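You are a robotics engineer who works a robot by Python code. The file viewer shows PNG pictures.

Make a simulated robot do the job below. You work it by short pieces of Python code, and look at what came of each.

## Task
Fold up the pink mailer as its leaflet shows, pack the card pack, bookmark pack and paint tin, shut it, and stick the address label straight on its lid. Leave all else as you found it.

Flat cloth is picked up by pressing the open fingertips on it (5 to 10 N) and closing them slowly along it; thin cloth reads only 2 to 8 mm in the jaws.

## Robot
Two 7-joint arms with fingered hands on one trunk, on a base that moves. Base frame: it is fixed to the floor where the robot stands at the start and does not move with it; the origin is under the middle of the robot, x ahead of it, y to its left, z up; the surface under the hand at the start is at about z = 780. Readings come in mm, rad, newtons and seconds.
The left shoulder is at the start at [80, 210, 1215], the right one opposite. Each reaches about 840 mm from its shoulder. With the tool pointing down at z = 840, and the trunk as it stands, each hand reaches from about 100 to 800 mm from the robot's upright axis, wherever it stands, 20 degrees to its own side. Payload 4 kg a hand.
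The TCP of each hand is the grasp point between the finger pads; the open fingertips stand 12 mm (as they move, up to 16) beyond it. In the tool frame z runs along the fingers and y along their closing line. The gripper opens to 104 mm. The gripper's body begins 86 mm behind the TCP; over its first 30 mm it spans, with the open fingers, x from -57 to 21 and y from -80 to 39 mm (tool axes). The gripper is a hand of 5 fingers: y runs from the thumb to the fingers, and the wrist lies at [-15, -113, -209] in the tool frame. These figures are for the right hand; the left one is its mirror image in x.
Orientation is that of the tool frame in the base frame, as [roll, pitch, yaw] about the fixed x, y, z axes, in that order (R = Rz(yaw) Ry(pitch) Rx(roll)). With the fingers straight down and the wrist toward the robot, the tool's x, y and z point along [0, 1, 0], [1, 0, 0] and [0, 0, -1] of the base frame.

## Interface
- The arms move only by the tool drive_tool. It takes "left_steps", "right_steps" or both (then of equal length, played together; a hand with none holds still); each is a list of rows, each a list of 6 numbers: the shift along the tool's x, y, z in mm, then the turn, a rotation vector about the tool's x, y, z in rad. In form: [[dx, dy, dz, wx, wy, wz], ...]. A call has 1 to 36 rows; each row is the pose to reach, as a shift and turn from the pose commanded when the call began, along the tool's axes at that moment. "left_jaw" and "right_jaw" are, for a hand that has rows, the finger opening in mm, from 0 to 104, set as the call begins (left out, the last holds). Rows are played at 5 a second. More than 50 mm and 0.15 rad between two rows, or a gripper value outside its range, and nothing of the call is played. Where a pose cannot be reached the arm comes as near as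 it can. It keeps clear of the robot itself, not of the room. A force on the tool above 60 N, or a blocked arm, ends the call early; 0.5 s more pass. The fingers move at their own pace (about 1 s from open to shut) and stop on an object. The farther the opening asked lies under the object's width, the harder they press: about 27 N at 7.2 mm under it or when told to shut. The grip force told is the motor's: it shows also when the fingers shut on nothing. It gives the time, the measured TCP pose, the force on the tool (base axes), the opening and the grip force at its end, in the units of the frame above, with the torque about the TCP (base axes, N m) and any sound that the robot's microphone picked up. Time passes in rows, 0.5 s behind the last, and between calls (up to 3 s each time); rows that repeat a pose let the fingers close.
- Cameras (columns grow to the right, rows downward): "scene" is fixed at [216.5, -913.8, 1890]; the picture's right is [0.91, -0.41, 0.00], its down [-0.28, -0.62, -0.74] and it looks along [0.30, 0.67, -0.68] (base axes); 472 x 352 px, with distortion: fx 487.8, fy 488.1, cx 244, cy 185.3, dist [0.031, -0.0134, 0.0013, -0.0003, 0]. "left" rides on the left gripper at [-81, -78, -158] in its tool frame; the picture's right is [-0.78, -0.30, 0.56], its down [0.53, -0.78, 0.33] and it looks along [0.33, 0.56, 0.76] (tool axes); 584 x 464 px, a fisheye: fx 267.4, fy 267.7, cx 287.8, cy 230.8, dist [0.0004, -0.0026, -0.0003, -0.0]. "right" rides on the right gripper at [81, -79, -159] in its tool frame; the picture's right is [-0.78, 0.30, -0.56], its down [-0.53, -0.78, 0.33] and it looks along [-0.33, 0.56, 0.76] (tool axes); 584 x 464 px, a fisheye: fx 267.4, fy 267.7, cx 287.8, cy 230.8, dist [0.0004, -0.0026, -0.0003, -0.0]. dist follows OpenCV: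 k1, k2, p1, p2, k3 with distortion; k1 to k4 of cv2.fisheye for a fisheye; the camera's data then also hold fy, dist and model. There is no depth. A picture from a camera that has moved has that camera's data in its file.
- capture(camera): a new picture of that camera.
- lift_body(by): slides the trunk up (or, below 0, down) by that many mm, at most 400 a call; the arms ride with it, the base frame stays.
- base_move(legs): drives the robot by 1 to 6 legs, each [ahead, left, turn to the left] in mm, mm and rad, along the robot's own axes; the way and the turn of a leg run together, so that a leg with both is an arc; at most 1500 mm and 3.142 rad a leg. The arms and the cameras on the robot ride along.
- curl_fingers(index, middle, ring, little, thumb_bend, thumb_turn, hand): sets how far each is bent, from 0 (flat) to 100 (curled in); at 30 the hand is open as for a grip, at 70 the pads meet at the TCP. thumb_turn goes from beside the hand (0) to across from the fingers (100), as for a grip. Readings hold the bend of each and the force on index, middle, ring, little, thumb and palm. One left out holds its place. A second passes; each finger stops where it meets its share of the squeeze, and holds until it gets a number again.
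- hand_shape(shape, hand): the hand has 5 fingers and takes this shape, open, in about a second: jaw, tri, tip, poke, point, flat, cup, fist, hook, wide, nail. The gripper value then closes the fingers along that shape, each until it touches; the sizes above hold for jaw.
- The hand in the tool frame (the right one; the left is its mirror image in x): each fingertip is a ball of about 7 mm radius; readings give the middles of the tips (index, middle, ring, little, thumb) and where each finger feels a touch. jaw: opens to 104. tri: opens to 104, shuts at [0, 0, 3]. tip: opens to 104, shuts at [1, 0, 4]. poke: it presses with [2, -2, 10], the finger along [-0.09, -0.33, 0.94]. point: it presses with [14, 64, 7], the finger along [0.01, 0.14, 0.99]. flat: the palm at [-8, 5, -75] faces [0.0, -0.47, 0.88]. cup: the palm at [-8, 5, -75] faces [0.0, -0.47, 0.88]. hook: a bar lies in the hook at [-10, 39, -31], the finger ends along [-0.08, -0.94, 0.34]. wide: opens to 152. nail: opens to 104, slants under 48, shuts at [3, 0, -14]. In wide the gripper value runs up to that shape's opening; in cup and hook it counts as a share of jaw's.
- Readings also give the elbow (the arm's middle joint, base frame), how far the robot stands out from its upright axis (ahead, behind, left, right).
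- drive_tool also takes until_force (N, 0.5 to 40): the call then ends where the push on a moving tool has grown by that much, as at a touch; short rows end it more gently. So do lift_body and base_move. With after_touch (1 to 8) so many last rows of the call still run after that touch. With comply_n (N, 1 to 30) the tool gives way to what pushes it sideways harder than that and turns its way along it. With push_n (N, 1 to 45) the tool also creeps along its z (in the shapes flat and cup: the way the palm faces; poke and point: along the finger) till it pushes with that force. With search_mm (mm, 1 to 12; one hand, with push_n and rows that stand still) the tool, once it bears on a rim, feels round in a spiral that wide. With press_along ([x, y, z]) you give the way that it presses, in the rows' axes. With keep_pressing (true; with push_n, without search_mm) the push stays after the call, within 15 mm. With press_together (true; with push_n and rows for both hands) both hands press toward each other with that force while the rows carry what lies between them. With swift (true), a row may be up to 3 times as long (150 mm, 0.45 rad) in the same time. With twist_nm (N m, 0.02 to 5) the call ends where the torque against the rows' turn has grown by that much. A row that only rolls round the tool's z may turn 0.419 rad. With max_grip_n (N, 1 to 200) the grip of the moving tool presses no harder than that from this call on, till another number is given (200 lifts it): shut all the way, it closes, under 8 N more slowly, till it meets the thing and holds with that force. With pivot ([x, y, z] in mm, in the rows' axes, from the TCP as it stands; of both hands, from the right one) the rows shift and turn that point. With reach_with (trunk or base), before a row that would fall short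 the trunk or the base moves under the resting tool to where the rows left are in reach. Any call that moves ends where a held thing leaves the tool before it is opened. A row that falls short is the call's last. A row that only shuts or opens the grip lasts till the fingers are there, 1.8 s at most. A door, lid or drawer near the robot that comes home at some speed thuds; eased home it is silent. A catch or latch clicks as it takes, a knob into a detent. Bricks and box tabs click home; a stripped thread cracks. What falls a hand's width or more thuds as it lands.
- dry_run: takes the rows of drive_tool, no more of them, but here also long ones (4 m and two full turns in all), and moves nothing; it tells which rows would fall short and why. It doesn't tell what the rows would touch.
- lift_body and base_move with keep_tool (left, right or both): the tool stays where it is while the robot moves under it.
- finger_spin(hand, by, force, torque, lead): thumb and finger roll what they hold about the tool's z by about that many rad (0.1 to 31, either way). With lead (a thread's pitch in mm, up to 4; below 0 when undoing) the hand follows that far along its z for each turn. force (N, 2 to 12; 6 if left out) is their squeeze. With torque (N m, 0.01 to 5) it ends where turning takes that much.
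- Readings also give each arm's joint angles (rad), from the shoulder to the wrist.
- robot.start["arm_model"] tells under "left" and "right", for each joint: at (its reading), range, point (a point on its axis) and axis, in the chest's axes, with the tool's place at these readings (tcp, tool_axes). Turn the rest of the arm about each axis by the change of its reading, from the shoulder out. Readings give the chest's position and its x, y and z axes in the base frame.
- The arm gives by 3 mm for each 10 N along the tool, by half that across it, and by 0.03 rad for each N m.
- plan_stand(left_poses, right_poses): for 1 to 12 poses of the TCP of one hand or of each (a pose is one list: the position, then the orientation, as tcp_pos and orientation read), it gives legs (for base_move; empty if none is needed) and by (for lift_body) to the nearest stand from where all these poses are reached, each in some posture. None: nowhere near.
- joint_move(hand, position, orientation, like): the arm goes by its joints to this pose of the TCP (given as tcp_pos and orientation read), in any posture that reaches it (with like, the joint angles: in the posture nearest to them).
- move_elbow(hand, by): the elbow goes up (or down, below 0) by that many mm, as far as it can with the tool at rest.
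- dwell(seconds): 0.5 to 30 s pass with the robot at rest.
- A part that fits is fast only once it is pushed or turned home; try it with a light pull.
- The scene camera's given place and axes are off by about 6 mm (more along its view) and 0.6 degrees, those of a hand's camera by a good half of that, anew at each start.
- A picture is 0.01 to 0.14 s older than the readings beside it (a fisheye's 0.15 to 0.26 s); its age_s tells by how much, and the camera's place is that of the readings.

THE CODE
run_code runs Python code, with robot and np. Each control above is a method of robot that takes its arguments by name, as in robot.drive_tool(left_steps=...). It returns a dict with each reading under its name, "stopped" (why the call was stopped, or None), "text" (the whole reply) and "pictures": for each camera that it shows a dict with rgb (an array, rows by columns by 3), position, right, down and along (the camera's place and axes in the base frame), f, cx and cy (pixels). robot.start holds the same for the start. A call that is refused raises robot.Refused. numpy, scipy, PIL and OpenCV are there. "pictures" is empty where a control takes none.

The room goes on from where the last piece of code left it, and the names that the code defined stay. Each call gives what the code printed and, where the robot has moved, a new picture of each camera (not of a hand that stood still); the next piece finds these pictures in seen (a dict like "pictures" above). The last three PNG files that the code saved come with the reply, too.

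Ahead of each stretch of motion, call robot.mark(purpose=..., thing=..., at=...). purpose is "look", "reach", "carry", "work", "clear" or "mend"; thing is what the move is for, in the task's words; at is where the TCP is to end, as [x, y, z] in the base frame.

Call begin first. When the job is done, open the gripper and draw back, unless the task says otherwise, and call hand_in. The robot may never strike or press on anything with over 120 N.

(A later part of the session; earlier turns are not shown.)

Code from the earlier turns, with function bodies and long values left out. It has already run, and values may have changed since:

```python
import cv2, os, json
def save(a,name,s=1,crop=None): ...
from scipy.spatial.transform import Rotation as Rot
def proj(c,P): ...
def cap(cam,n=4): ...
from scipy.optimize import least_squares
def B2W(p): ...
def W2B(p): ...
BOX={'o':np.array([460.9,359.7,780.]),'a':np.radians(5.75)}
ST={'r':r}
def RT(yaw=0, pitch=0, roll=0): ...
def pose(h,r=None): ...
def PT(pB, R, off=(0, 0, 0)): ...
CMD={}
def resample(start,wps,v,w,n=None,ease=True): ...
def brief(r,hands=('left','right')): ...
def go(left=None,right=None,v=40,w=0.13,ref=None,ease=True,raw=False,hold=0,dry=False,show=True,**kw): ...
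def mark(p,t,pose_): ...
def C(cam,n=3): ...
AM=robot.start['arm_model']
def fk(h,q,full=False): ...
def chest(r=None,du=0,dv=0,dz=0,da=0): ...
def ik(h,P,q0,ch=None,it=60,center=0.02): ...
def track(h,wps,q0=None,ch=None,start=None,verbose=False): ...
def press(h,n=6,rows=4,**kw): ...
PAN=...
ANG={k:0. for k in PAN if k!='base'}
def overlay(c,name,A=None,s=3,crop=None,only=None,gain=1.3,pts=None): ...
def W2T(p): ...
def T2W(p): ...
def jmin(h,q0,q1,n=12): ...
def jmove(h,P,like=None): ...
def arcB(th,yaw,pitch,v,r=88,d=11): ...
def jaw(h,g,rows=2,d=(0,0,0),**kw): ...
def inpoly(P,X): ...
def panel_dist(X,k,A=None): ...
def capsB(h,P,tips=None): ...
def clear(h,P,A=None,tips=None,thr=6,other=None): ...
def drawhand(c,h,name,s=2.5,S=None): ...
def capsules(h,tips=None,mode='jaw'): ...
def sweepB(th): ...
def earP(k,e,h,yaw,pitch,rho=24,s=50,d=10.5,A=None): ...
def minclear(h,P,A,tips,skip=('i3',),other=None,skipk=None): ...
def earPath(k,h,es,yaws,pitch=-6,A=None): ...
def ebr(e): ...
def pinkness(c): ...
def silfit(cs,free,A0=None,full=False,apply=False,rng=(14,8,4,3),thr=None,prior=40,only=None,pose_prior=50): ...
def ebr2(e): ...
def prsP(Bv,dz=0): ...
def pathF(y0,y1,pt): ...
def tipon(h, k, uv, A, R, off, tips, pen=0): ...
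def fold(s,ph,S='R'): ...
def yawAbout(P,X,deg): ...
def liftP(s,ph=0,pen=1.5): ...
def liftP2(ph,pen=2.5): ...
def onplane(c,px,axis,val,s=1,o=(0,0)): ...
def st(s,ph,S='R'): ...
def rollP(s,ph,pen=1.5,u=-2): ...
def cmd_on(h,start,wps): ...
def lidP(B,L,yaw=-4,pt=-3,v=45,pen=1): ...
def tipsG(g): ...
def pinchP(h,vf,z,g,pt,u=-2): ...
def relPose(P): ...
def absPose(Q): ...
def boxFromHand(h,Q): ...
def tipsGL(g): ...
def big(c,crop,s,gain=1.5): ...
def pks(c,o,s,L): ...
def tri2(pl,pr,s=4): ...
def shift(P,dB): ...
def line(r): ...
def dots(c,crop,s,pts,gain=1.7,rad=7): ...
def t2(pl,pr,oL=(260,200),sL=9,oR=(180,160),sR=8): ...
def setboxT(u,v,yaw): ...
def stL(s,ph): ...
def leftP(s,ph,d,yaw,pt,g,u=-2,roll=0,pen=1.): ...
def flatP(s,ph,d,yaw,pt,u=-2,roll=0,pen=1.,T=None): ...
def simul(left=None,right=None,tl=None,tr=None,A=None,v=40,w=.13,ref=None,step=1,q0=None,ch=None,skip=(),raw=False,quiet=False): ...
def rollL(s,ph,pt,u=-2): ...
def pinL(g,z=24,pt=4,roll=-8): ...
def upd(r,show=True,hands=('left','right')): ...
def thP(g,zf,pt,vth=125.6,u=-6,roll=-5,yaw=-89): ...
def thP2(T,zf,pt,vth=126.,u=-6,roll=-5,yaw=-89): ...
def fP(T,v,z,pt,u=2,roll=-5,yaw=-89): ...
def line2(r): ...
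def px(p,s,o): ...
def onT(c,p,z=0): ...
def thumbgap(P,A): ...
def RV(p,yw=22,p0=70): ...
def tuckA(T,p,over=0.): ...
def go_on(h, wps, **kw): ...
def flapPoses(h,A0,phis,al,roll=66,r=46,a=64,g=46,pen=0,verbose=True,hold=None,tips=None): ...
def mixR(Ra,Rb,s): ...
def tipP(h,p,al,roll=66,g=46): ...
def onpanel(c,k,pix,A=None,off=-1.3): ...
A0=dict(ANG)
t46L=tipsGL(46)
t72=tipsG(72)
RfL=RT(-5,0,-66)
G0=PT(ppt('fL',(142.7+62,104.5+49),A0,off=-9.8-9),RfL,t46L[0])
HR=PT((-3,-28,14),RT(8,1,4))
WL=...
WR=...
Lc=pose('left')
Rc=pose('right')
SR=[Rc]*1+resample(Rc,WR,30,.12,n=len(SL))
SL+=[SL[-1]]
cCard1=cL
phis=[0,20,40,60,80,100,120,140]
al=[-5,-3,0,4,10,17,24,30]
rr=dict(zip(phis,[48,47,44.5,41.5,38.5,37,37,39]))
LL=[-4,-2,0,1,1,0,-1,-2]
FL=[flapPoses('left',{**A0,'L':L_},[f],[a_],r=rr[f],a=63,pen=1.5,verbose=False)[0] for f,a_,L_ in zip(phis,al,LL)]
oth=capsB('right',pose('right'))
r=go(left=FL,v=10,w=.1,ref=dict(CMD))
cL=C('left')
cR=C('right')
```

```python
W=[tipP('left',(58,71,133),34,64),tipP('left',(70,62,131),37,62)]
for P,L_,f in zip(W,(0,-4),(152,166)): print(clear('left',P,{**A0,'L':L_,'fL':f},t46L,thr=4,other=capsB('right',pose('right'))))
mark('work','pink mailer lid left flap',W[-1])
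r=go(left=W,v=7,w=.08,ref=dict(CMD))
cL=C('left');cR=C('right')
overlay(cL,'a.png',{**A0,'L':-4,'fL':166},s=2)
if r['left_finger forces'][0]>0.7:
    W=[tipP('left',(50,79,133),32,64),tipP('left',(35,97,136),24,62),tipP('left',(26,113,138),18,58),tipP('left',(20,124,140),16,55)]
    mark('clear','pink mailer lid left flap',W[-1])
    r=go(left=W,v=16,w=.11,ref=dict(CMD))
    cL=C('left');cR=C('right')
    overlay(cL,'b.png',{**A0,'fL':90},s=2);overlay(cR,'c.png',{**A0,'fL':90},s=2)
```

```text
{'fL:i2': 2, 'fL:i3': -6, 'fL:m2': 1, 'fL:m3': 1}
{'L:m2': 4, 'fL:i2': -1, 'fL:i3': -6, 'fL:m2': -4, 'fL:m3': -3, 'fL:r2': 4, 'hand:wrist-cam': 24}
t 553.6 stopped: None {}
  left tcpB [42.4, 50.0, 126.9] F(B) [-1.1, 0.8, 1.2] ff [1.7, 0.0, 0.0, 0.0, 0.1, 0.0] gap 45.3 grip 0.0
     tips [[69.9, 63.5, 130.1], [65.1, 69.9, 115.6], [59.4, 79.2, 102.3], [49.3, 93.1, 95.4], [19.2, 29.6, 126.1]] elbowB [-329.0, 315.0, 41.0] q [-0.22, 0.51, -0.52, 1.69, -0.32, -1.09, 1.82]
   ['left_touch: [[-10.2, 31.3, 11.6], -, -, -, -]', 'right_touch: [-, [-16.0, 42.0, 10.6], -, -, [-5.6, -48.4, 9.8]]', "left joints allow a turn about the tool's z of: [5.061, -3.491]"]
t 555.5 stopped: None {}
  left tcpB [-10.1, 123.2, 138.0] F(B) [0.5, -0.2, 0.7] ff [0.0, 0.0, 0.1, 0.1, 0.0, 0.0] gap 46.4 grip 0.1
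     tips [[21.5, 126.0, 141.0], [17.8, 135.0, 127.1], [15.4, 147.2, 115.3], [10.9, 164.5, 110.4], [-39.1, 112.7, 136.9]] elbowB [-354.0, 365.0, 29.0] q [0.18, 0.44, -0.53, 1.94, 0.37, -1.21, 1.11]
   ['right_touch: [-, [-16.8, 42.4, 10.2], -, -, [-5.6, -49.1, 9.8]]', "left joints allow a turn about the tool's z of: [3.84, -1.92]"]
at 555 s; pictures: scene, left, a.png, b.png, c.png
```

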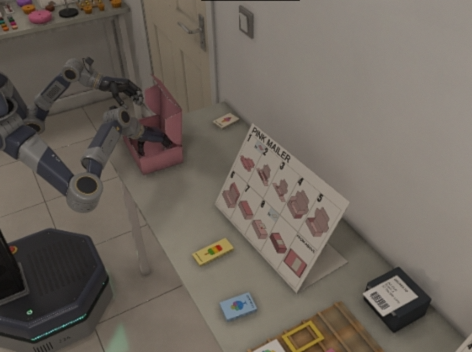

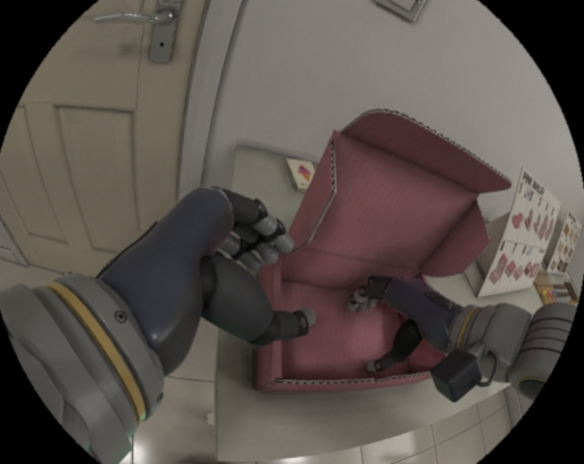

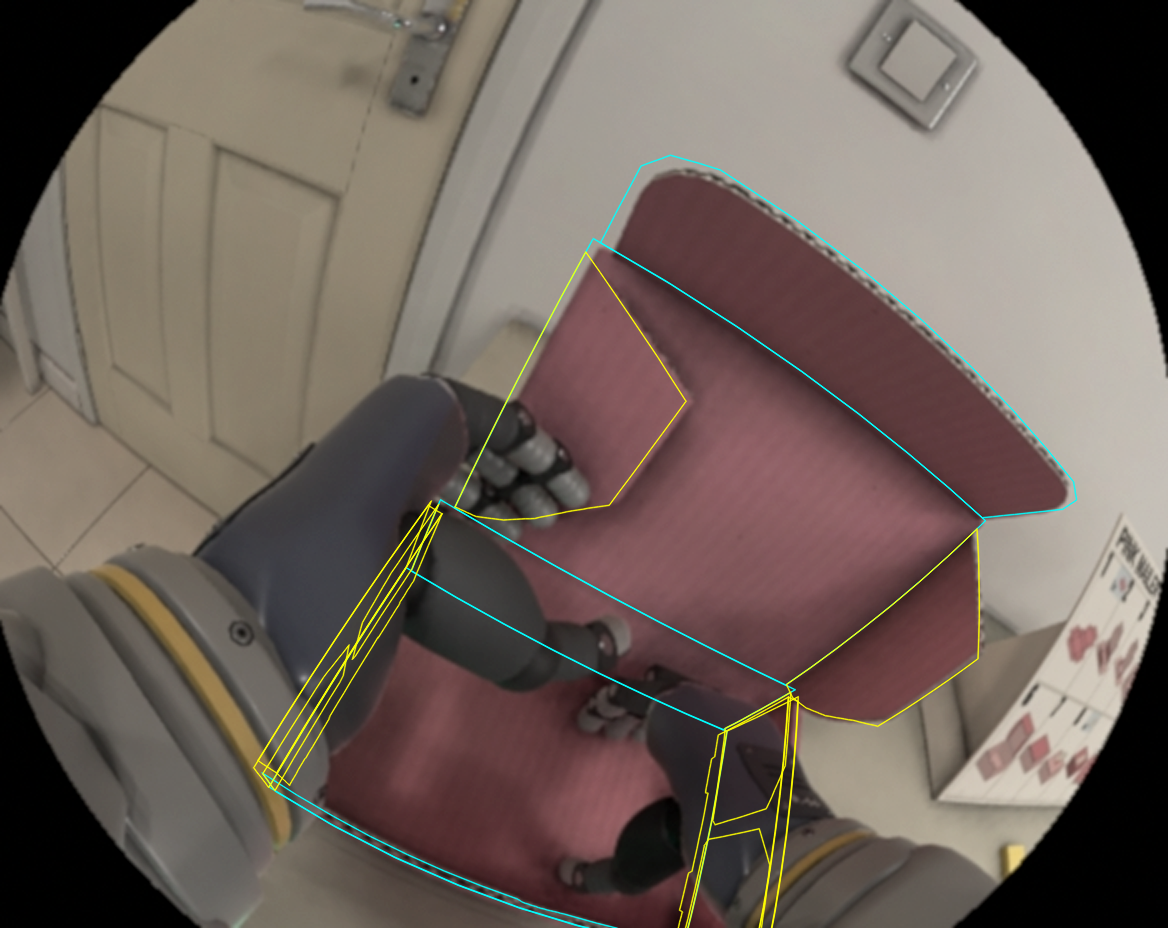

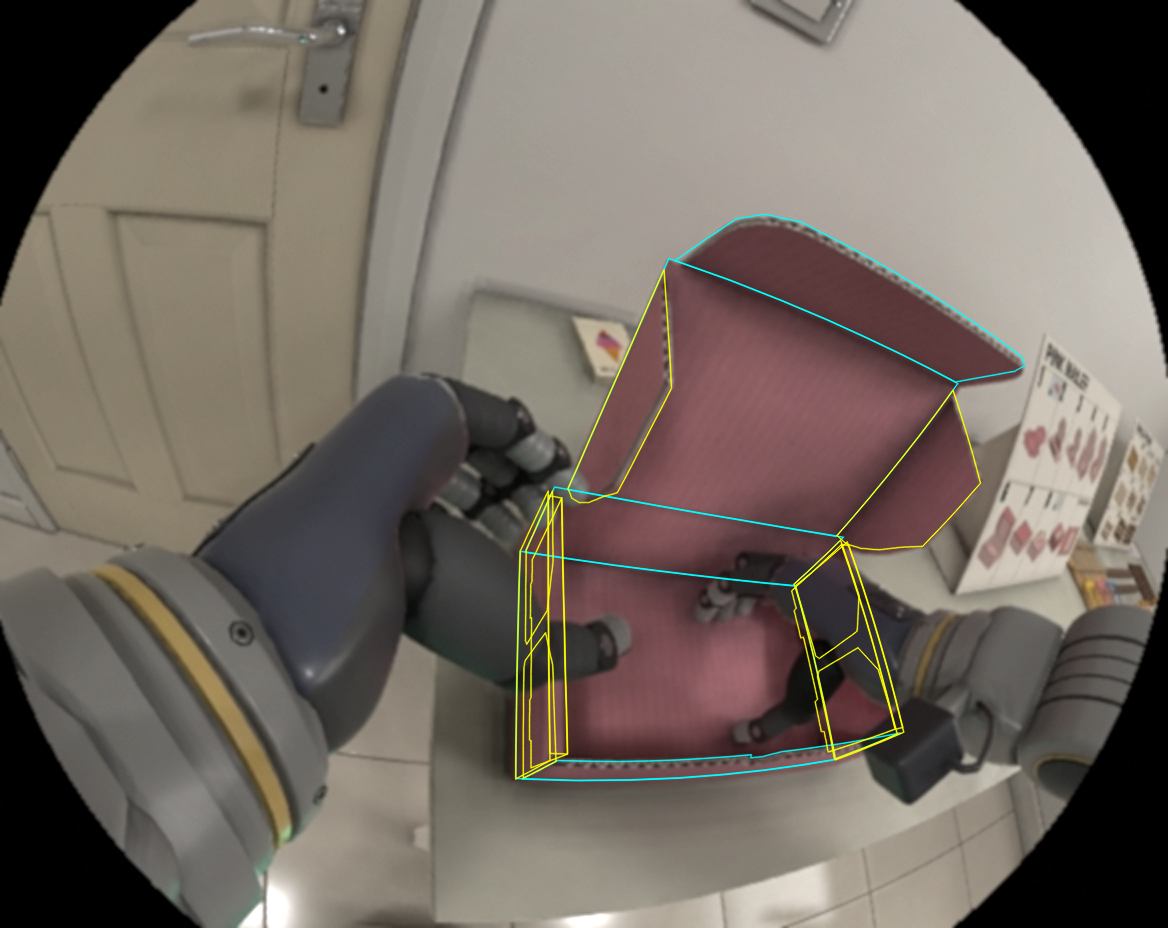

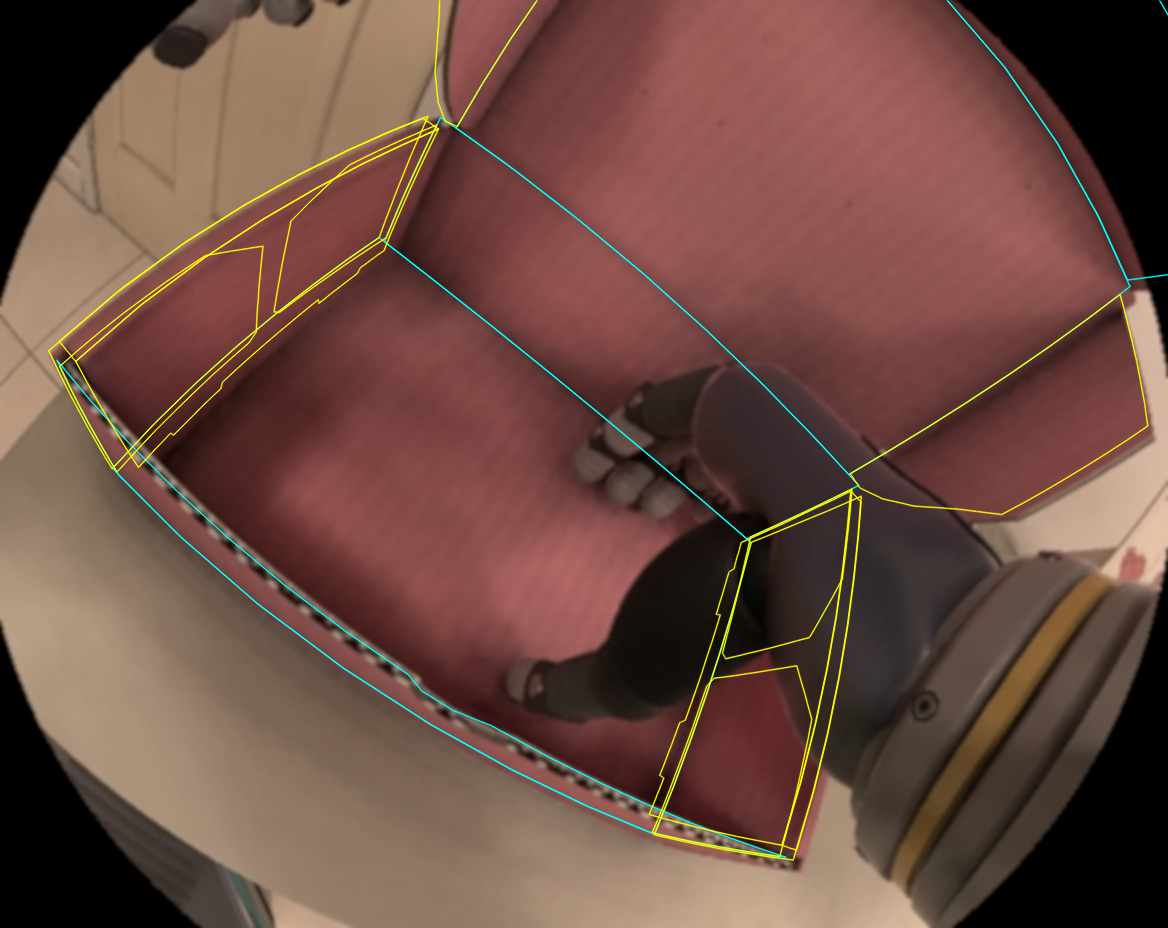

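```python
ANG.update({'fL':91,'fR':89,'T':48,'L':-3})
cCard2=cL
save(big(cCard1,(225,150,305,220),12,1.4),'a.png');save(big(cCard2,(270,140,330,200),12,1.4),'b.png')
cS=cap('scene',6);save(big(cS,(180,220,280,335),8,1.5),'c.png')
print(W2T(BOX['o']),np.degrees(BOX['a'])-5.81)
print(r['text'][-900:])
```

```text
[ 49.18697648 169.98358031   0.        ] -2.631744716158905
: [3.12, -0.066, 1.764]
right_contact_force: [1.1, -1.7, 15.4]
right_still pressing with: 15
right_torque: [-0.2, 0.27, -0.02]
right_finger_gap: 70.7
right_grasp_force: 0.5
right_shape: jaw
right_bend: [43.0, 43.0, 42.0, 42.0, 43.0, 99.0]
right_finger forces: [0.0, 5.0, 0.0, 0.0, 10.4, 0.0]
right_fingertips: [[6.2, 41.9, 4.1], [-12.0, 41.8, 3.4], [-28.1, 44.0, 0.0], [-43.4, 45.6, -13.5], [-1.3, -44.0, 2.8]]
right_touch: [-, [-16.8, 42.4, 10.2], -, -, [-5.6, -49.1, 9.8]]
right_joint angles: [0.937, 1.093, -1.531, 1.808, 0.693, -1.183, 0.81]
right_elbow: [218.3, 205.0, 950.0]
left joints allow a turn about the tool's z of: [3.84, -1.92]
trunk travel left (down, up): [-463.0, 377.0]
robot x, y, heading: [-52.4, 613.5, 0.099]
stands out: [596.0, 270.0, 300.0, 512.0]
chest position: [-48.8, 614.9, 1087.6]
chest axes: [[0.9948, 0.102, -0.0008], [-0.102, 0.9948, 0.0003], [0.0009, -0.0002, 1.0]]
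at 555 s; pictures: a.png, b.png, c.png
```

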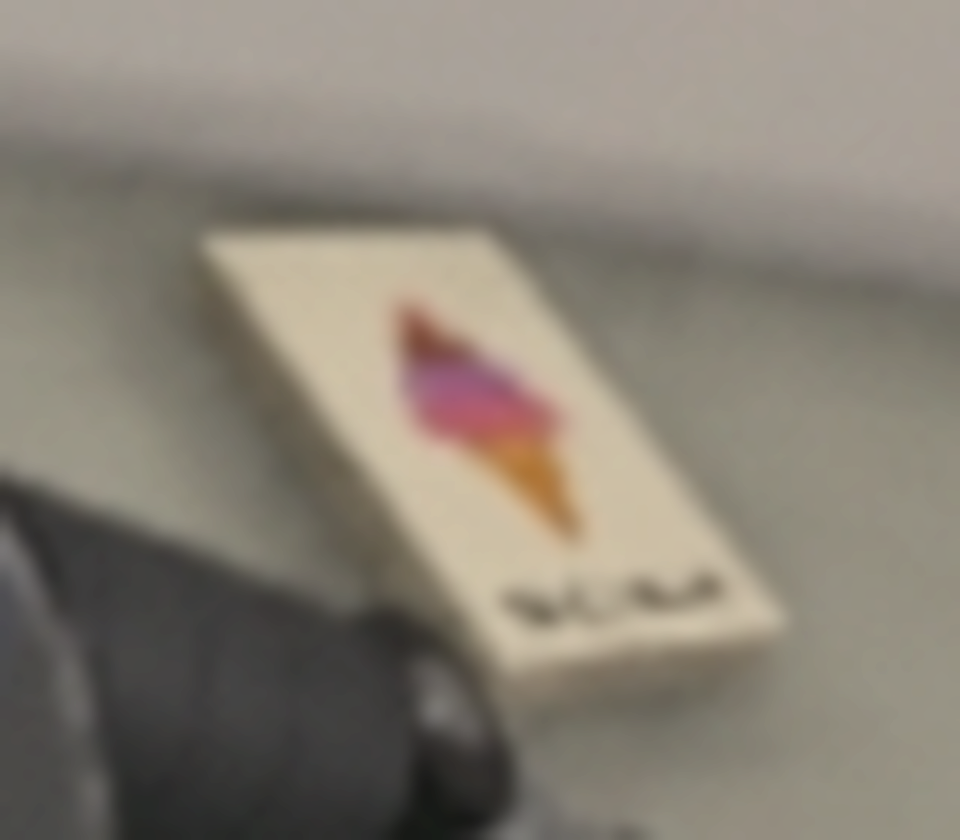

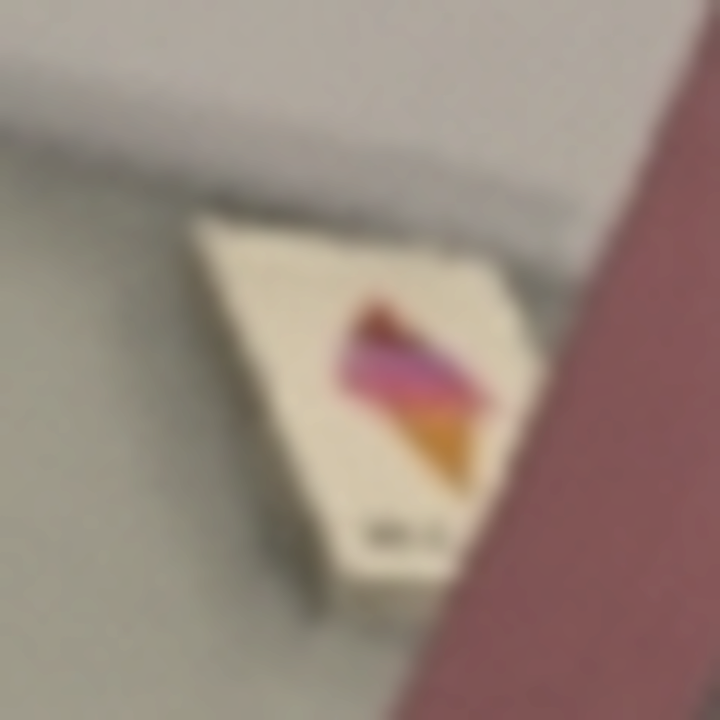

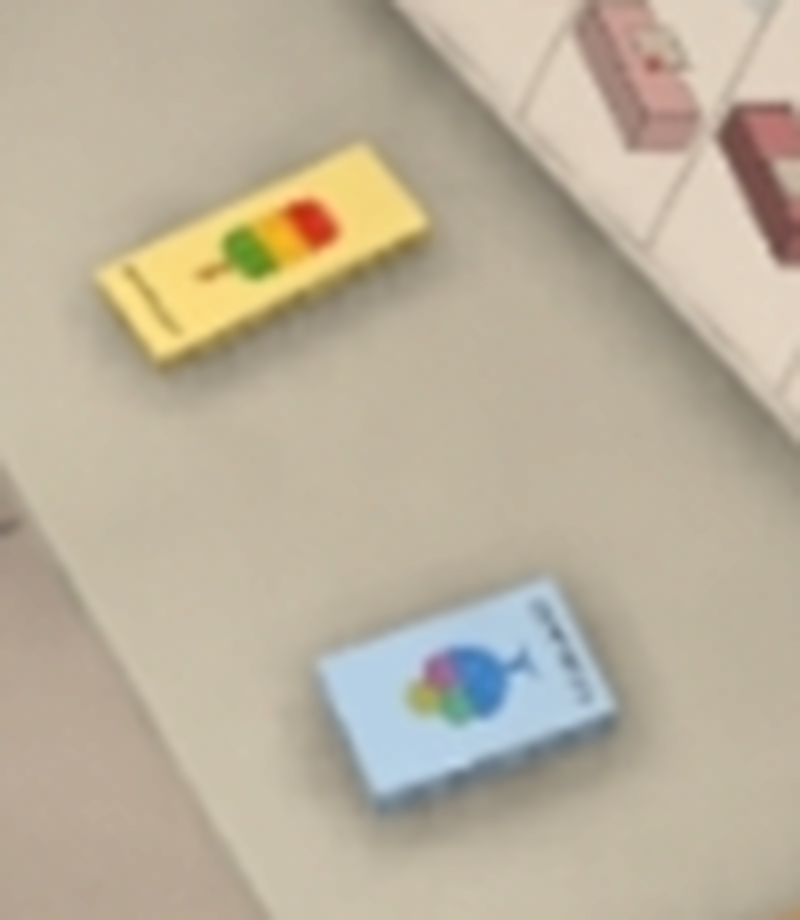

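```python
def blockPts(x):
    u,v,a,l,w,h=x;c,s=np.cos(np.radians(a)),np.sin(np.radians(a))
    # corners: 0 far-left, 1 far-right, 2 near-right, 3 near-left (top), 4..7 the same at the bottom; table frame
    Q=np.array([[1,1],[1,-1],[-1,-1],[-1,1]])*[l/2,w/2];Q=Q@np.array([[c,s],[-s,c]])+[u,v]
    return np.vstack([np.c_[Q,np.full(4,h)],np.c_[Q,np.zeros(4)]])
def TW(p):
    p=np.array(p,float);w=np.array(T2W([p[0],p[1],0]),float);w[2]=780.5+p[2];return w
def fitblock(picks,x0,sig=(50,50,50,30,30,30)):
    def res(x):
        P=blockPts(x);return np.r_[np.ravel([proj(c,TW(P[i]))-p for c,i,p in picks]),(x-np.array(x0))/np.array(sig)]
    s=least_squares(res,np.array(x0,float));print('block',np.round(s.x,1),'res',np.round(s.fun[:-6].reshape(-1,2),1).tolist());return s.x
pkC=[(cCard1,i,px(p,12,(225,150))) for i,p in [(0,(195,232)),(1,(487,227)),(2,(795,625)),(3,(505,672))]]+[(cCard2,i,px(p,12,(270,140))) for i,p in [(0,(188,215)),(1,(495,260)),(3,(340,578)),(7,(325,618))]]
CARD=fitblock(pkC,(371,190,10,91,58,10))
print(TW((0,0,0)),T2W([0,0,0]))
def baseT(r=None):
    x,y,a=(r or ST['r'])['robot x, y, heading'];return np.r_[W2T([x,y,780])[:2],np.degrees(a)-5.81]
print(baseT())
def chestAt(u,v,h,dz=0):
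    x,y,a=ST['r']['robot x, y, heading'];c,Rc=chest();Rz=Rot.from_euler('z',np.radians(h+5.81)-a).as_matrix();b=T2W([u,v,0])
    return np.r_[b[:2],0]+Rz@(c-[x,y,0])+[0,0,dz],Rz@Rc
def RTT(yaw=0,pitch=0,roll=0): return RT(yaw-(np.degrees(BOX['a'])-5.81),pitch,roll)
print(AM['left']['lo'],AM['left']['hi'])
```

```text
block [367.8 190.1  11.5  90.7  59.7  12.4] res [[-0.7, 0.0], [-0.4, -0.1], [0.0, 0.1], [-0.6, -0.3], [0.7, 0.6], [0.4, 0.0], [0.7, -0.5], [-0.3, 1.1]]
[458.61002393 356.960851   780.5       ] [458.61002393 356.960851   780.5       ]
[-4.82425091e+02  3.06935842e+02 -1.37717828e-01]
[-1.8675  -1.15192 -2.56563  0.03491 -2.86234 -2.00713 -3.00197] [1.8675  2.16421 2.56563 2.56563 2.86234 2.00713 3.00197]
at 555 s; pictures: none, as the robot has not moved
```

```python
def armclear(pts,A=None):
    sh,el,wr=pts[1],pts[3],pts[5];X=np.vstack([np.linspace(sh,el,20),np.linspace(el,wr,20)]);Rr=np.r_[np.full(20,58),np.linspace(58,44,20)]
    d=min((panel_dist(X,k,A)-Rr).min() for k in PAN);T=W2T(B2W(X));dx=np.maximum(0,-102-T[:,0]);dy=np.maximum(0,T[:,1]-331)
    return round(d),round((np.sqrt(dx**2+dy**2+np.maximum(X[:,2],0)**2)-Rr).min())
def swivels(h,P,ch,n=40,seed=0):
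    rng=np.random.default_rng(seed);m=AM[h];out=[]
    for i in range(n):
        q0=rng.uniform(m['lo']*.7,m['hi']*.7);q0[3]=rng.uniform(.5,1.8)
        q,ep,er,mg,pts=ik(h,P,q0,ch,it=40,center=0)
        if ep<1.5 and er<.01 and mg>.05: out.append((q,mg,pts))
    return out
def cardPose(lean,z=12,dx=0): 
    R=RTT(CARD[2]-90,0,lean);return (TW((CARD[0],CARD[1],z))-R@np.array([dx,0,0]),R)
G=cardPose(15)
print('hand',clear('left',G,ANG,tipsGL(80),thr=30));X,Rr,N=capsB('left',G,tipsGL(80));T=W2T(B2W(X));print('wall gap',(437-T[:,0]-Rr).min(),N[(437-T[:,0]-Rr).argmin()])
for st in [(-378,255,-20),(-385,290,-25),(-365,200,-17),(-380,240,-25)]:
    ch=chestAt(*st);S=swivels('left',G,ch,30)
    print(st,'sh-wr',np.round(np.linalg.norm(S[0][2][1]-S[0][2][5])) if S else None)
    for q,mg,pts in sorted(S,key=lambda s:s[2][3][2])[::max(1,len(S)//6)]: print('   ',np.round(q,2),round(mg,2),'elb',pts[3].round(),armclear(pts))
```

```text
hand {'table:i2': 14, 'table:i3': 0, 'table:l3': 28, 'table:m2': 17, 'table:m3': 4, 'table:r2': 25, 'table:r3': 12, 'table:t2': 20, 'table:t3': 2}
wall gap 14.802701733587014 l3
(-378, 255, -20) sh-wr 560.0
    [ 0.11  1.1  -0.02  0.61 -2.62  1.23  1.88] 0.24 elb [-37. 193. 155.] (8, 101)
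    [ 0.13  1.1  -0.06  0.61  0.56 -1.23 -1.25] 0.58 elb [-36. 198. 155.] (10, 102)
    [ 0.04  1.11  0.22  0.61  0.33 -1.26 -1.33] 0.58 elb [-41. 171. 157.] (-4, 100)
    [ 0.31  1.17 -0.72  0.61 -2.06  1.1   2.02] 0.58 elb [-21. 257. 178.] (40, 143)
    [ 0.33  1.19 -0.83  0.61 -1.97  1.07  2.04] 0.58 elb [-18. 266. 185.] (44, 151)
    [ 0.37  1.24 -1.03  0.61  1.35 -1.01 -1.08] 0.58 elb [-13. 279. 202.] (51, 163)
    [ 0.38  1.54 -2.03  0.61 -0.72  0.73  1.94] 0.54 elb [  6. 284. 308.] (65, 174)
(-385, 290, -25) sh-wr 559.0
    [ 0.15  1.1   0.    0.62 -2.66  1.22  1.91] 0.2 elb [-34. 203. 153.] (13, 101)
    [ 0.17  1.1  -0.05  0.62  0.52 -1.22 -1.21] 0.59 elb [-33. 208. 153.] (16, 103)
    [ 0.1   1.1   0.18  0.62  0.35 -1.24 -1.28] 0.59 elb [-38. 186. 155.] (4, 99)
    [ 0.36  1.16 -0.71  0.62 -2.09  1.09  2.07] 0.59 elb [-15. 268. 176.] (46, 145)
    [ 0.38  1.19 -0.82  0.62 -2.    1.06  2.09] 0.59 elb [-12. 277. 183.] (50, 152)
    [ 0.42  1.24 -1.04  0.62  1.33 -0.99 -1.03] 0.59 elb [ -5. 291. 201.] (57, 164)
    [ 0.42  1.57 -2.13  0.62 -0.61  0.68  1.96] 0.43 elb [ 14. 290. 320.] (70, 174)
(-365, 200, -17) sh-wr 547.0
    [ 0.14  1.04 -0.    0.72 -2.61  1.32  1.83] 0.26 elb [-37. 167. 140.] (-6, 82)
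    [ 0.16  1.04 -0.07  0.72  0.59 -1.31 -1.3 ] 0.69 elb [-36. 175. 140.] (-1, 83)
    [ 0.01  1.06  0.35  0.72  0.27 -1.37 -1.42] 0.64 elb [-41. 129. 146.] (-30, 88)
    [ 0.35  1.11 -0.64  0.72  1.02 -1.18 -1.17] 0.69 elb [-27. 234. 159.] (29, 118)
    [ 0.4   1.14 -0.81  0.72 -1.98  1.13  2.  ] 0.69 elb [-23. 249. 171.] (36, 135)
    [ 0.45  1.2  -1.03  0.72  1.35 -1.06 -1.11] 0.69 elb [-18. 266. 191.] (45, 155)
    [ 0.5   1.37 -1.5   0.72  1.81 -0.89 -1.11] 0.69 elb [ -6. 288. 246.] (57, 174)
(-380, 240, -25) sh-wr 542.0
    [ 0.24  1.02 -0.01  0.76  0.52 -1.32 -1.27] 0.69 elb [-34. 179. 135.] (1, 78)
    [ 0.16  1.03  0.2   0.76  0.37 -1.35 -1.33] 0.66 elb [-38. 155. 137.] (-13, 79)
    [ 0.07  1.06  0.48  0.76  0.16 -1.37 -1.42] 0.64 elb [-40. 125. 146.] (-33, 88)
    [ 0.47  1.09 -0.64  0.76  0.99 -1.18 -1.11] 0.72 elb [-21. 246. 155.] (36, 119)
    [ 0.51  1.13 -0.8   0.76  1.12 -1.13 -1.09] 0.72 elb [-17. 261. 166.] (43, 136)
    [ 0.57  1.2  -1.06  0.76  1.34 -1.04 -1.05] 0.73 elb [-10. 282. 191.] (52, 157)
    [ 0.57  1.6  -2.13  0.76 -0.61  0.66  1.9 ] 0.44 elb [ 14. 283. 328.] (69, 174)
at 555 s; pictures: none, as the robot has not moved
```

```python
def baseW(st): b=T2W([st[0],st[1],0]);return np.array([b[0],b[1],0.]),Rot.from_euler('z',st[2]+5.81,degrees=True).as_matrix()
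def ride(P,sa,sb):
    (pa,Ra),(pb,Rb)=baseW(sa),baseW(sb);M=Rb@Ra.T;return (pb+M@(P[0]-pa),M@P[1])
def legTo(sa,sb):
    th=np.radians(sb[2]-sa[2]);a=np.radians(sa[2]);d=np.array([[np.cos(a),np.sin(a)],[-np.sin(a),np.cos(a)]])@(np.array(sb[:2])-sa[:2])
    if abs(th)>1e-4:
        V=np.array([[np.sin(th),-(1-np.cos(th))],[1-np.cos(th),np.sin(th)]])/th;d=np.linalg.solve(V,d)
    return [round(float(d[0]),1),round(float(d[1]),1),round(float(th),4)]
def alongLeg(sa,leg,s):
    th=leg[2]*s;V=np.array([[np.sin(th),-(1-np.cos(th))],[1-np.cos(th),np.sin(th)]])/th if abs(th)>1e-5 else np.eye(2)
    a=np.radians(sa[2]);d=np.array([[np.cos(a),-np.sin(a)],[np.sin(a),np.cos(a)]])@V@(np.array(leg[:2])*s);return np.array([sa[0]+d[0],sa[1]+d[1],sa[2]+np.degrees(th)])
S0=baseT();S1=np.array([-385,288,-25.]);leg=legTo(S0,S1);print(leg)
def cardPose(lean=12,z=12,du=-3,pitch=-1):
    R=RTT(CARD[2]-90,pitch,lean);return (TW((CARD[0]+du,CARD[1],z)),R)
G=cardPose();Gpre=(G[0]+TW((-22,22,62))-TW((0,0,0)),G[1])
PL=ride(Gpre,S1,S0);print('left pre',W2T(PL[0]))
PRp=(TW((-85,-150,165)),RTT(-50,0,0));PRr=ride(PRp,S1,S0);print('right pre',W2T(PRr[0]))
Lc=CMD['left'];Rc=shift(pose('right'),(0,0,-4))
WL=[PT((5,175,135),mixR(Lc[1],PL[1],.15)),PT((80,280,110),mixR(Lc[1],PL[1],.6)),PL]
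WR=[shift(Rc,(0,0,62)),PT((-35,-35,118),mixR(Rc[1],PRr[1],.2)),PT((-62,-80,150),mixR(Rc[1],PRr[1],.6)),PRr]
q,out=simul(left=WL,right=WR,tl=tipsGL(84),tr=t72,A=ANG,v=34,w=.12,ref={'left':Lc,'right':Rc})
for s in np.linspace(0,1,6):
    st=alongLeg(S0,leg,s);Pl,Pr=ride(PL,S0,st),ride(PRr,S0,st);ch=chestAt(*st)
    print(st.round(),W2T(Pl[0]).round(),minclear('left',Pl,ANG,tipsGL(84)),armclear(ik('left',Pl,q['left'],ch,it=9)[4]),W2T(Pr[0]).round(),minclear('right',Pr,ANG,t72))
```

```text
[100.0, 2.7, -0.4339]
left pre [209.81674601 544.11008899  74.        ]
right pre [-26.07668181  35.66083497 165.        ]
 0 | l [-7, 135, 137] (26, 'fL:i3') ik 0 mg 0.65 elb [-351, 369, 34] | r [-2, -28, 18] (6, 'base:t3') ik 0 mg 0.77 elb [-291, -310, 168]
 1 | l [0, 160, 136] (47, 'fL:i3') ik 0 mg 0.70 elb [-341, 384, 41] | r [-2, -28, 35] (8, 'L:m1') ik 0 mg 0.75 elb [-286, -311, 176]
 2 | l [10, 182, 133] (64, 'fL:i3') ik 0 mg 0.72 elb [-330, 400, 50] | r [-2, -28, 53] (10, 'L:m1') ik 0 mg 0.74 elb [-280, -313, 186]
 3 | l [22, 198, 129] (77, 'fL:i3') ik 0 mg 0.71 elb [-318, 415, 62] | r [-2, -28, 70] (12, 'L:m1') ik 0 mg 0.71 elb [-275, -315, 197]
 4 | l [34, 215, 125] (89, 'fL:i3') ik 0 mg 0.71 elb [-307, 430, 75] | r [-11, -30, 84] (13, 'fR:palm') ik 0 mg 0.67 elb [-273, -319, 209]
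 5 | l [45, 232, 122] (99, '') ik 0 mg 0.71 elb [-297, 445, 90] | r [-21, -32, 98] (18, 'fR:l1') ik 0 mg 0.62 elb [-272, -324, 223]
 6 | l [57, 248, 118] (99, '') ik 0 mg 0.72 elb [-287, 458, 106] | r [-31, -34, 112] (18, 'fR:l1') ik 0 mg 0.59 elb [-270, -328, 240]
 7 | l [69, 265, 114] (99, '') ik 0 mg 0.72 elb [-279, 469, 122] | r [-39, -42, 123] (16, 'fR:l2') ik 0 mg 0.56 elb [-273, -335, 258]
 8 | l [81, 282, 109] (99, '') ik 0 mg 0.73 elb [-271, 478, 138] | r [-47, -55, 132] (16, 'fR:r1') ik 0 mg 0.54 elb [-279, -342, 276]
 9 | l [92, 300, 103] (99, '') ik 0 mg 0.74 elb [-264, 484, 152] | r [-55, -68, 141] (20, 'fR:r1') ik 0 mg 0.51 elb [-286, -348, 294]
10 | l [104, 318, 96] (99, '') ik 0 mg 0.75 elb [-258, 489, 165] | r [-62, -80, 150] (24, 'fR:m1') ik 0 mg 0.49 elb [-294, -353, 310]
11 | l [115, 336, 90] (99, '') ik 0 mg 0.75 elb [-251, 491, 178] | r [-64, -97, 154] (30, 'fR:m1') ik 0 mg 0.48 elb [-304, -358, 321]
12 | l [126, 354, 84] (99, '') ik 0 mg 0.76 elb [-245, 491, 189] | r [-66, -113, 159] (40, 'fR:i2') ik 0 mg 0.47 elb [-313, -363, 330]
13 | l [138, 372, 77] (99, '') ik 0 mg 0.77 elb [-239, 489, 200] | r [-68, -129, 163] (50, 'fR:i2') ik 0 mg 0.46 elb [-322, -366, 337]
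14 | l [143, 381, 74] (99, '') ik 0 mg 0.78 elb [-236, 488, 204] | r [-69, -138, 165] (57, 'fR:i2') ik 0 mg 0.45 elb [-327, -368, 342]
[-482.  307.   -0.] [210. 544.  74.] (99, '') (307, 338) [-26.  36. 165.] (57, 'fR:i2')
[-462.  307.   -5.] [248. 483.  74.] (99, '') (255, 308) [-31.  -3. 165.] (91, 'fR:i1')
[-443.  304.  -10.] [280. 419.  74.] (73, 'table:i3') (206, 280) [-40. -42. 165.] (99, '')
[-423.  301.  -15.] [307. 352.  74.] (61, 'table:i3') (161, 249) [-52. -79. 165.] (99, '')
[-404.  295.  -20.] [328. 283.  74.] (51, 'L:cam') (118, 220) [ -67. -115.  165.] (99, '')
[-385.  288.  -25.] [343. 212.  74.] (39, 'L:cam') (77, 195) [ -85. -150.  165.] (99, '')
at 555 s; pictures: none, as the robot has not moved
```

```python
mark('reach','card pack',G)
r=go(left=WL,right=WR,v=36,w=.13,ref={'left':Lc,'right':Rc},left_jaw=84)
Pl=pose('left');Pr=pose('right');el=np.array(r['left_elbow'])
for s in (0.8,1.0,1.08):
    st=alongLeg(S0,leg,s);ch=chestAt(*st);q=np.array(r['left_joint angles']);_,_,pts,_=fk('left',q,True)
    print(s,W2T(ride(Pl,S0,st)[0]).round(),armclear(W2B(pts@ch[1].T+ch[0])),minclear('left',ride(Pl,S0,st),ANG,None))
```

```text
t 559.3 stopped: None {}
  left tcpB [144.9, 382.1, 70.8] F(B) [-0.4, -0.2, 0.7] ff [0.1, 0.0, 0.0, 0.1, 0.0, 0.1] gap 83.7 grip 0.1
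     tips [[172.0, 340.3, 64.8], [185.2, 351.2, 68.2], [198.2, 360.7, 74.5], [206.9, 367.5, 93.8], [114.5, 421.8, 68.2]] elbowB [-231.0, 459.0, 175.0] q [0.44, 1.16, -0.63, 0.87, 0.97, -1.33, -0.93]
  right tcpB [-67.7, -138.1, 161.5] F(B) [0.1, 0.3, -0.2] ff [0.0, 0.0, 0.0, 0.0, 0.0, 0.0] gap 72.0 grip 0.1
     tips [[-25.4, -148.3, 158.0], [-32.3, -164.3, 157.3], [-37.7, -180.9, 161.2], [-42.0, -195.7, 174.7], [-108.7, -121.2, 159.2]] elbowB [-310.0, -360.0, 261.0] q [1.1, 1.44, -1.21, 2.08, 0.99, -1.78, 1.22]
   ["left joints allow a turn about the tool's z of: [0.524, -2.618]", "right joints allow a turn about the tool's z of: [0.698, -2.967]"]
0.8 [330. 283.  71.] (106, 185) (52, 'L:cam')
1.0 [345. 212.  71.] (62, 156) (41, 'L:cam')
1.08 [349. 184.  71.] (46, 146) (48, 'L:cam')
at 559 s; pictures: scene, right, left
```

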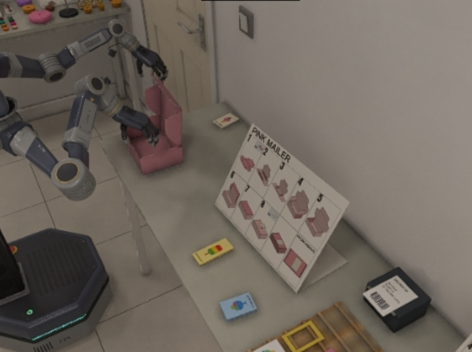

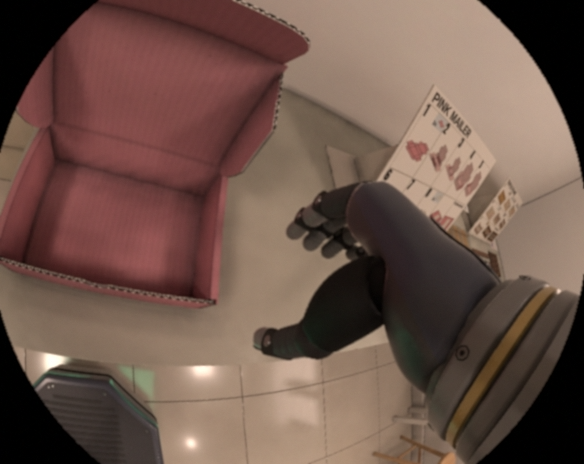

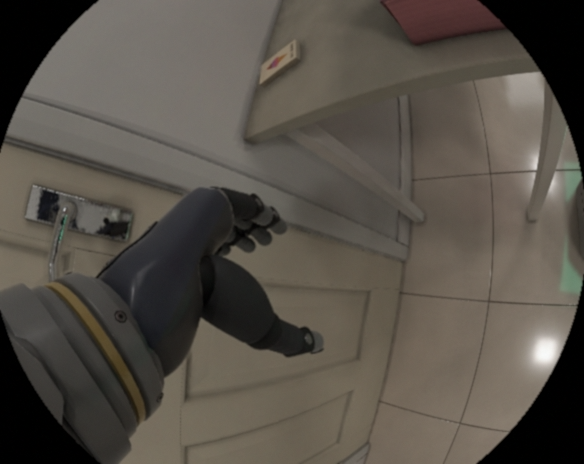

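```python
cL=C('left');cR=C('right');cCard3=cL;cBox1=cR
save(big(cL,(480,100,584,320),5,1.4),'a.png');save(big(cR,(0,340,200,464),6,1.6),'b.png');save(big(cL,(245,25,315,95),12,1.4),'c.png')
```

```text
at 559 s; pictures: a.png, b.png, c.png
```

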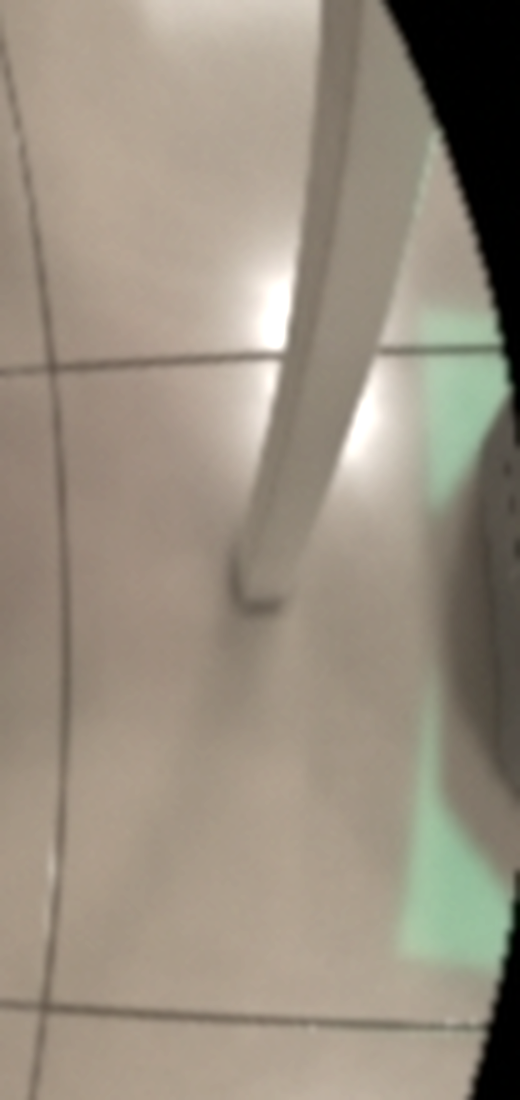

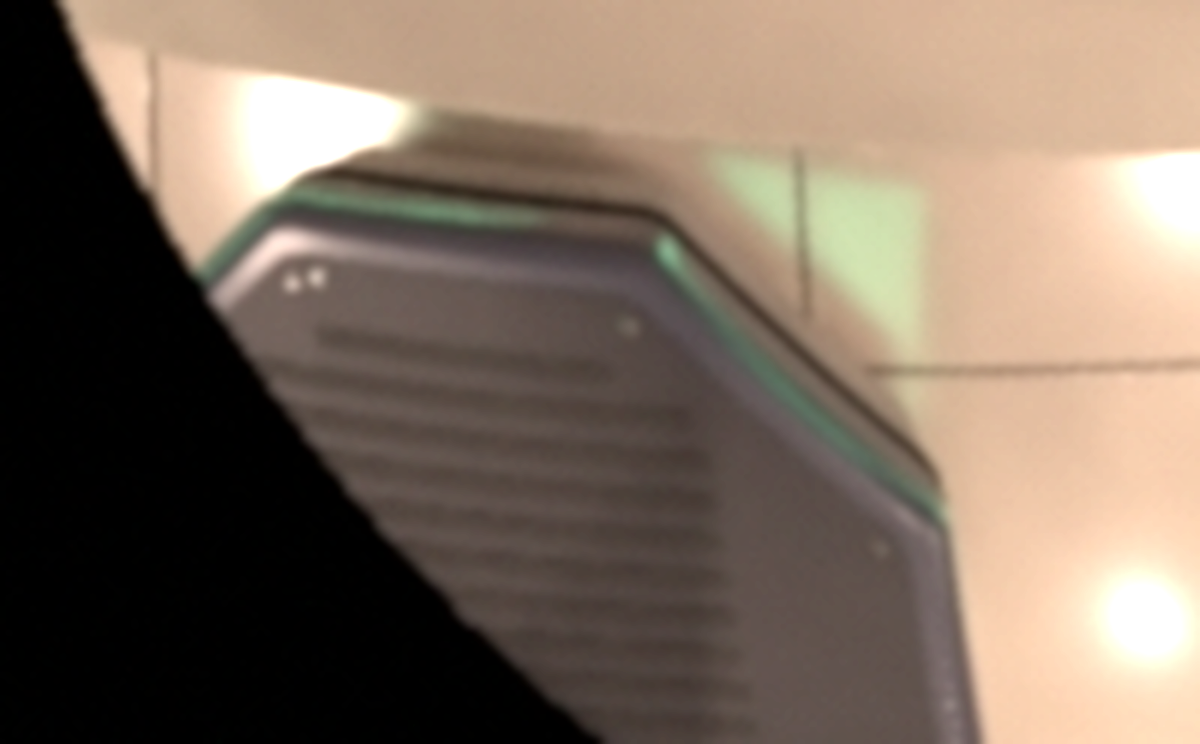

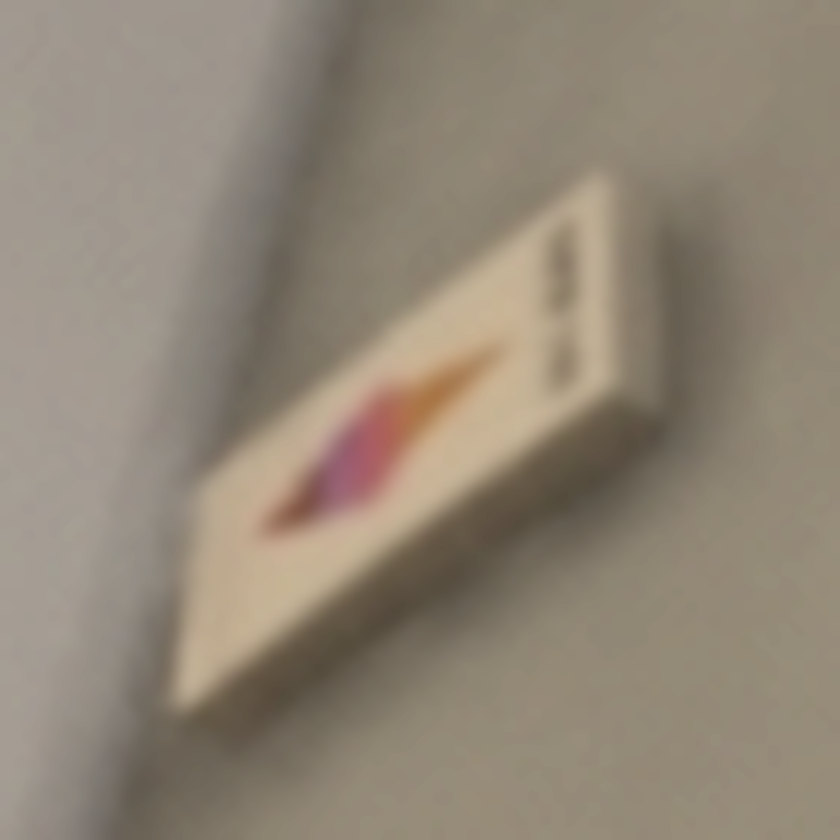

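```python
print('leg',[onT(cL,px(p,5,(480,100)),-780.5).round() for p in [(243,598),(285,598),(243,555)]])
for z in (100,150,200): print(z,[(onT(cR,px(p,6,(0,340)),z-780.5)[:2]-S0[:2]).round().tolist() for p in [(320,170),(662,210),(938,470)]])
pkC+=[(cCard3,i,px(p,12,(245,25))) for i,p in [(0,(168,717)),(1,(197,485)),(2,(607,168)),(3,(617,383)),(7,(668,418))]]
CARD=fitblock(pkC,(371,190,10,91,58,10))
print('table corner',onT(cL,(245,138),0).round(),'edge',onT(cL,px((225,420),12,(245,25)),0).round(),onT(cL,px((352,10),12,(245,25)),0).round())
```

```text
leg [array([ -40.,  294., -780.]), array([ -73.,  294., -780.]), array([ -42.,  264., -780.])]
100 [[246.0, 116.0], [249.0, -97.0], [92.0, -251.0]]
150 [[255.0, 102.0], [257.0, -101.0], [109.0, -246.0]]
200 [[264.0, 87.0], [266.0, -104.0], [125.0, -242.0]]
block [368.4 189.5  11.4  90.7  59.4  11.7] res [[-0.6, 0.1], [-0.4, -0.0], [-0.1, 0.2], [-0.5, -0.3], [0.9, 0.7], [0.4, 0.1], [0.9, -0.4], [0.0, 0.9], [0.2, 0.3], [-0.3, 0.2], [-0.1, -0.3], [-0.1, -0.0], [0.6, 1.0]]
table corner [429. 329.   0.] edge [435. 133.   0.] [433.  11.   0.]
at 559 s; pictures: none, as the robot has not moved
```

```python
def bmove(st,**kw):
    s0=baseT();lg=legTo(s0,st);r=upd(robot.base_move(legs=[lg],**kw),show=False);s1=baseT()
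    print('leg',lg,'now',s1.round(1),'stopped',r['stopped'],'t',r.get('clock'))
    for h in ('left','right'): CMD[h]=pose(h)
    return r
r=bmove(S1)
brief(r);print(W2T(pose('left')[0]).round(1))
cL=C('left');cR=C('right')
def drawblock(c,x,name,s=2,crop=(0,0,584,464),gain=1.4):
    im=big(c,crop,s,gain);P=np.array([(proj(c,TW(p))-crop[:2]+.5)*s-.5 for p in blockPts(x)])
    for i,j in [(0,1),(1,2),(2,3),(3,0),(0,4),(1,5),(2,6),(3,7),(4,5),(5,6),(6,7),(7,4)]: cv2.line(im,tuple(P[i].round().astype(int).tolist()),tuple(P[j].round().astype(int).tolist()),(0,255,255),1)
    save(im,name)
drawblock(cL,CARD,'a.png');save(big(cR,(0,0,584,464),2),'b.png')
```

```text
leg [100.0, 2.7, -0.4339] now [-384.3  288.3  -25.2] stopped None t 561.4
t 561.4 stopped: None {}
  left tcpB [292.0, 54.3, 71.7] F(B) [0.6, 0.1, -0.6] ff [0.0, 0.0, 0.1, 0.0, 0.0, 0.0] gap 83.7 grip 0.0
     tips [[299.0, 5.0, 65.7], [315.5, 9.3, 69.0], [331.4, 12.4, 75.4], [342.2, 14.9, 94.7], [281.3, 103.2, 69.1]] elbowB [-13.0, 291.0, 174.0] q [0.44, 1.16, -0.63, 0.87, 0.97, -1.33, -0.93]
  right tcpB [-120.8, -327.0, 161.4] F(B) [-0.3, 0.5, 0.1] ff [0.0, 0.0, 0.0, 0.1, 0.0, 0.0] gap 72.0 grip 0.0
     tips [[-86.8, -354.1, 157.9], [-99.8, -365.7, 157.3], [-111.8, -378.4, 161.1], [-121.9, -390.0, 174.6], [-150.7, -294.3, 159.1]] elbowB [-434.0, -423.0, 262.0] q [1.09, 1.44, -1.21, 2.08, 0.99, -1.78, 1.22]
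[343.4 210.9  71.7]
at 561 s; pictures: scene, right, left, a.png, b.png
```

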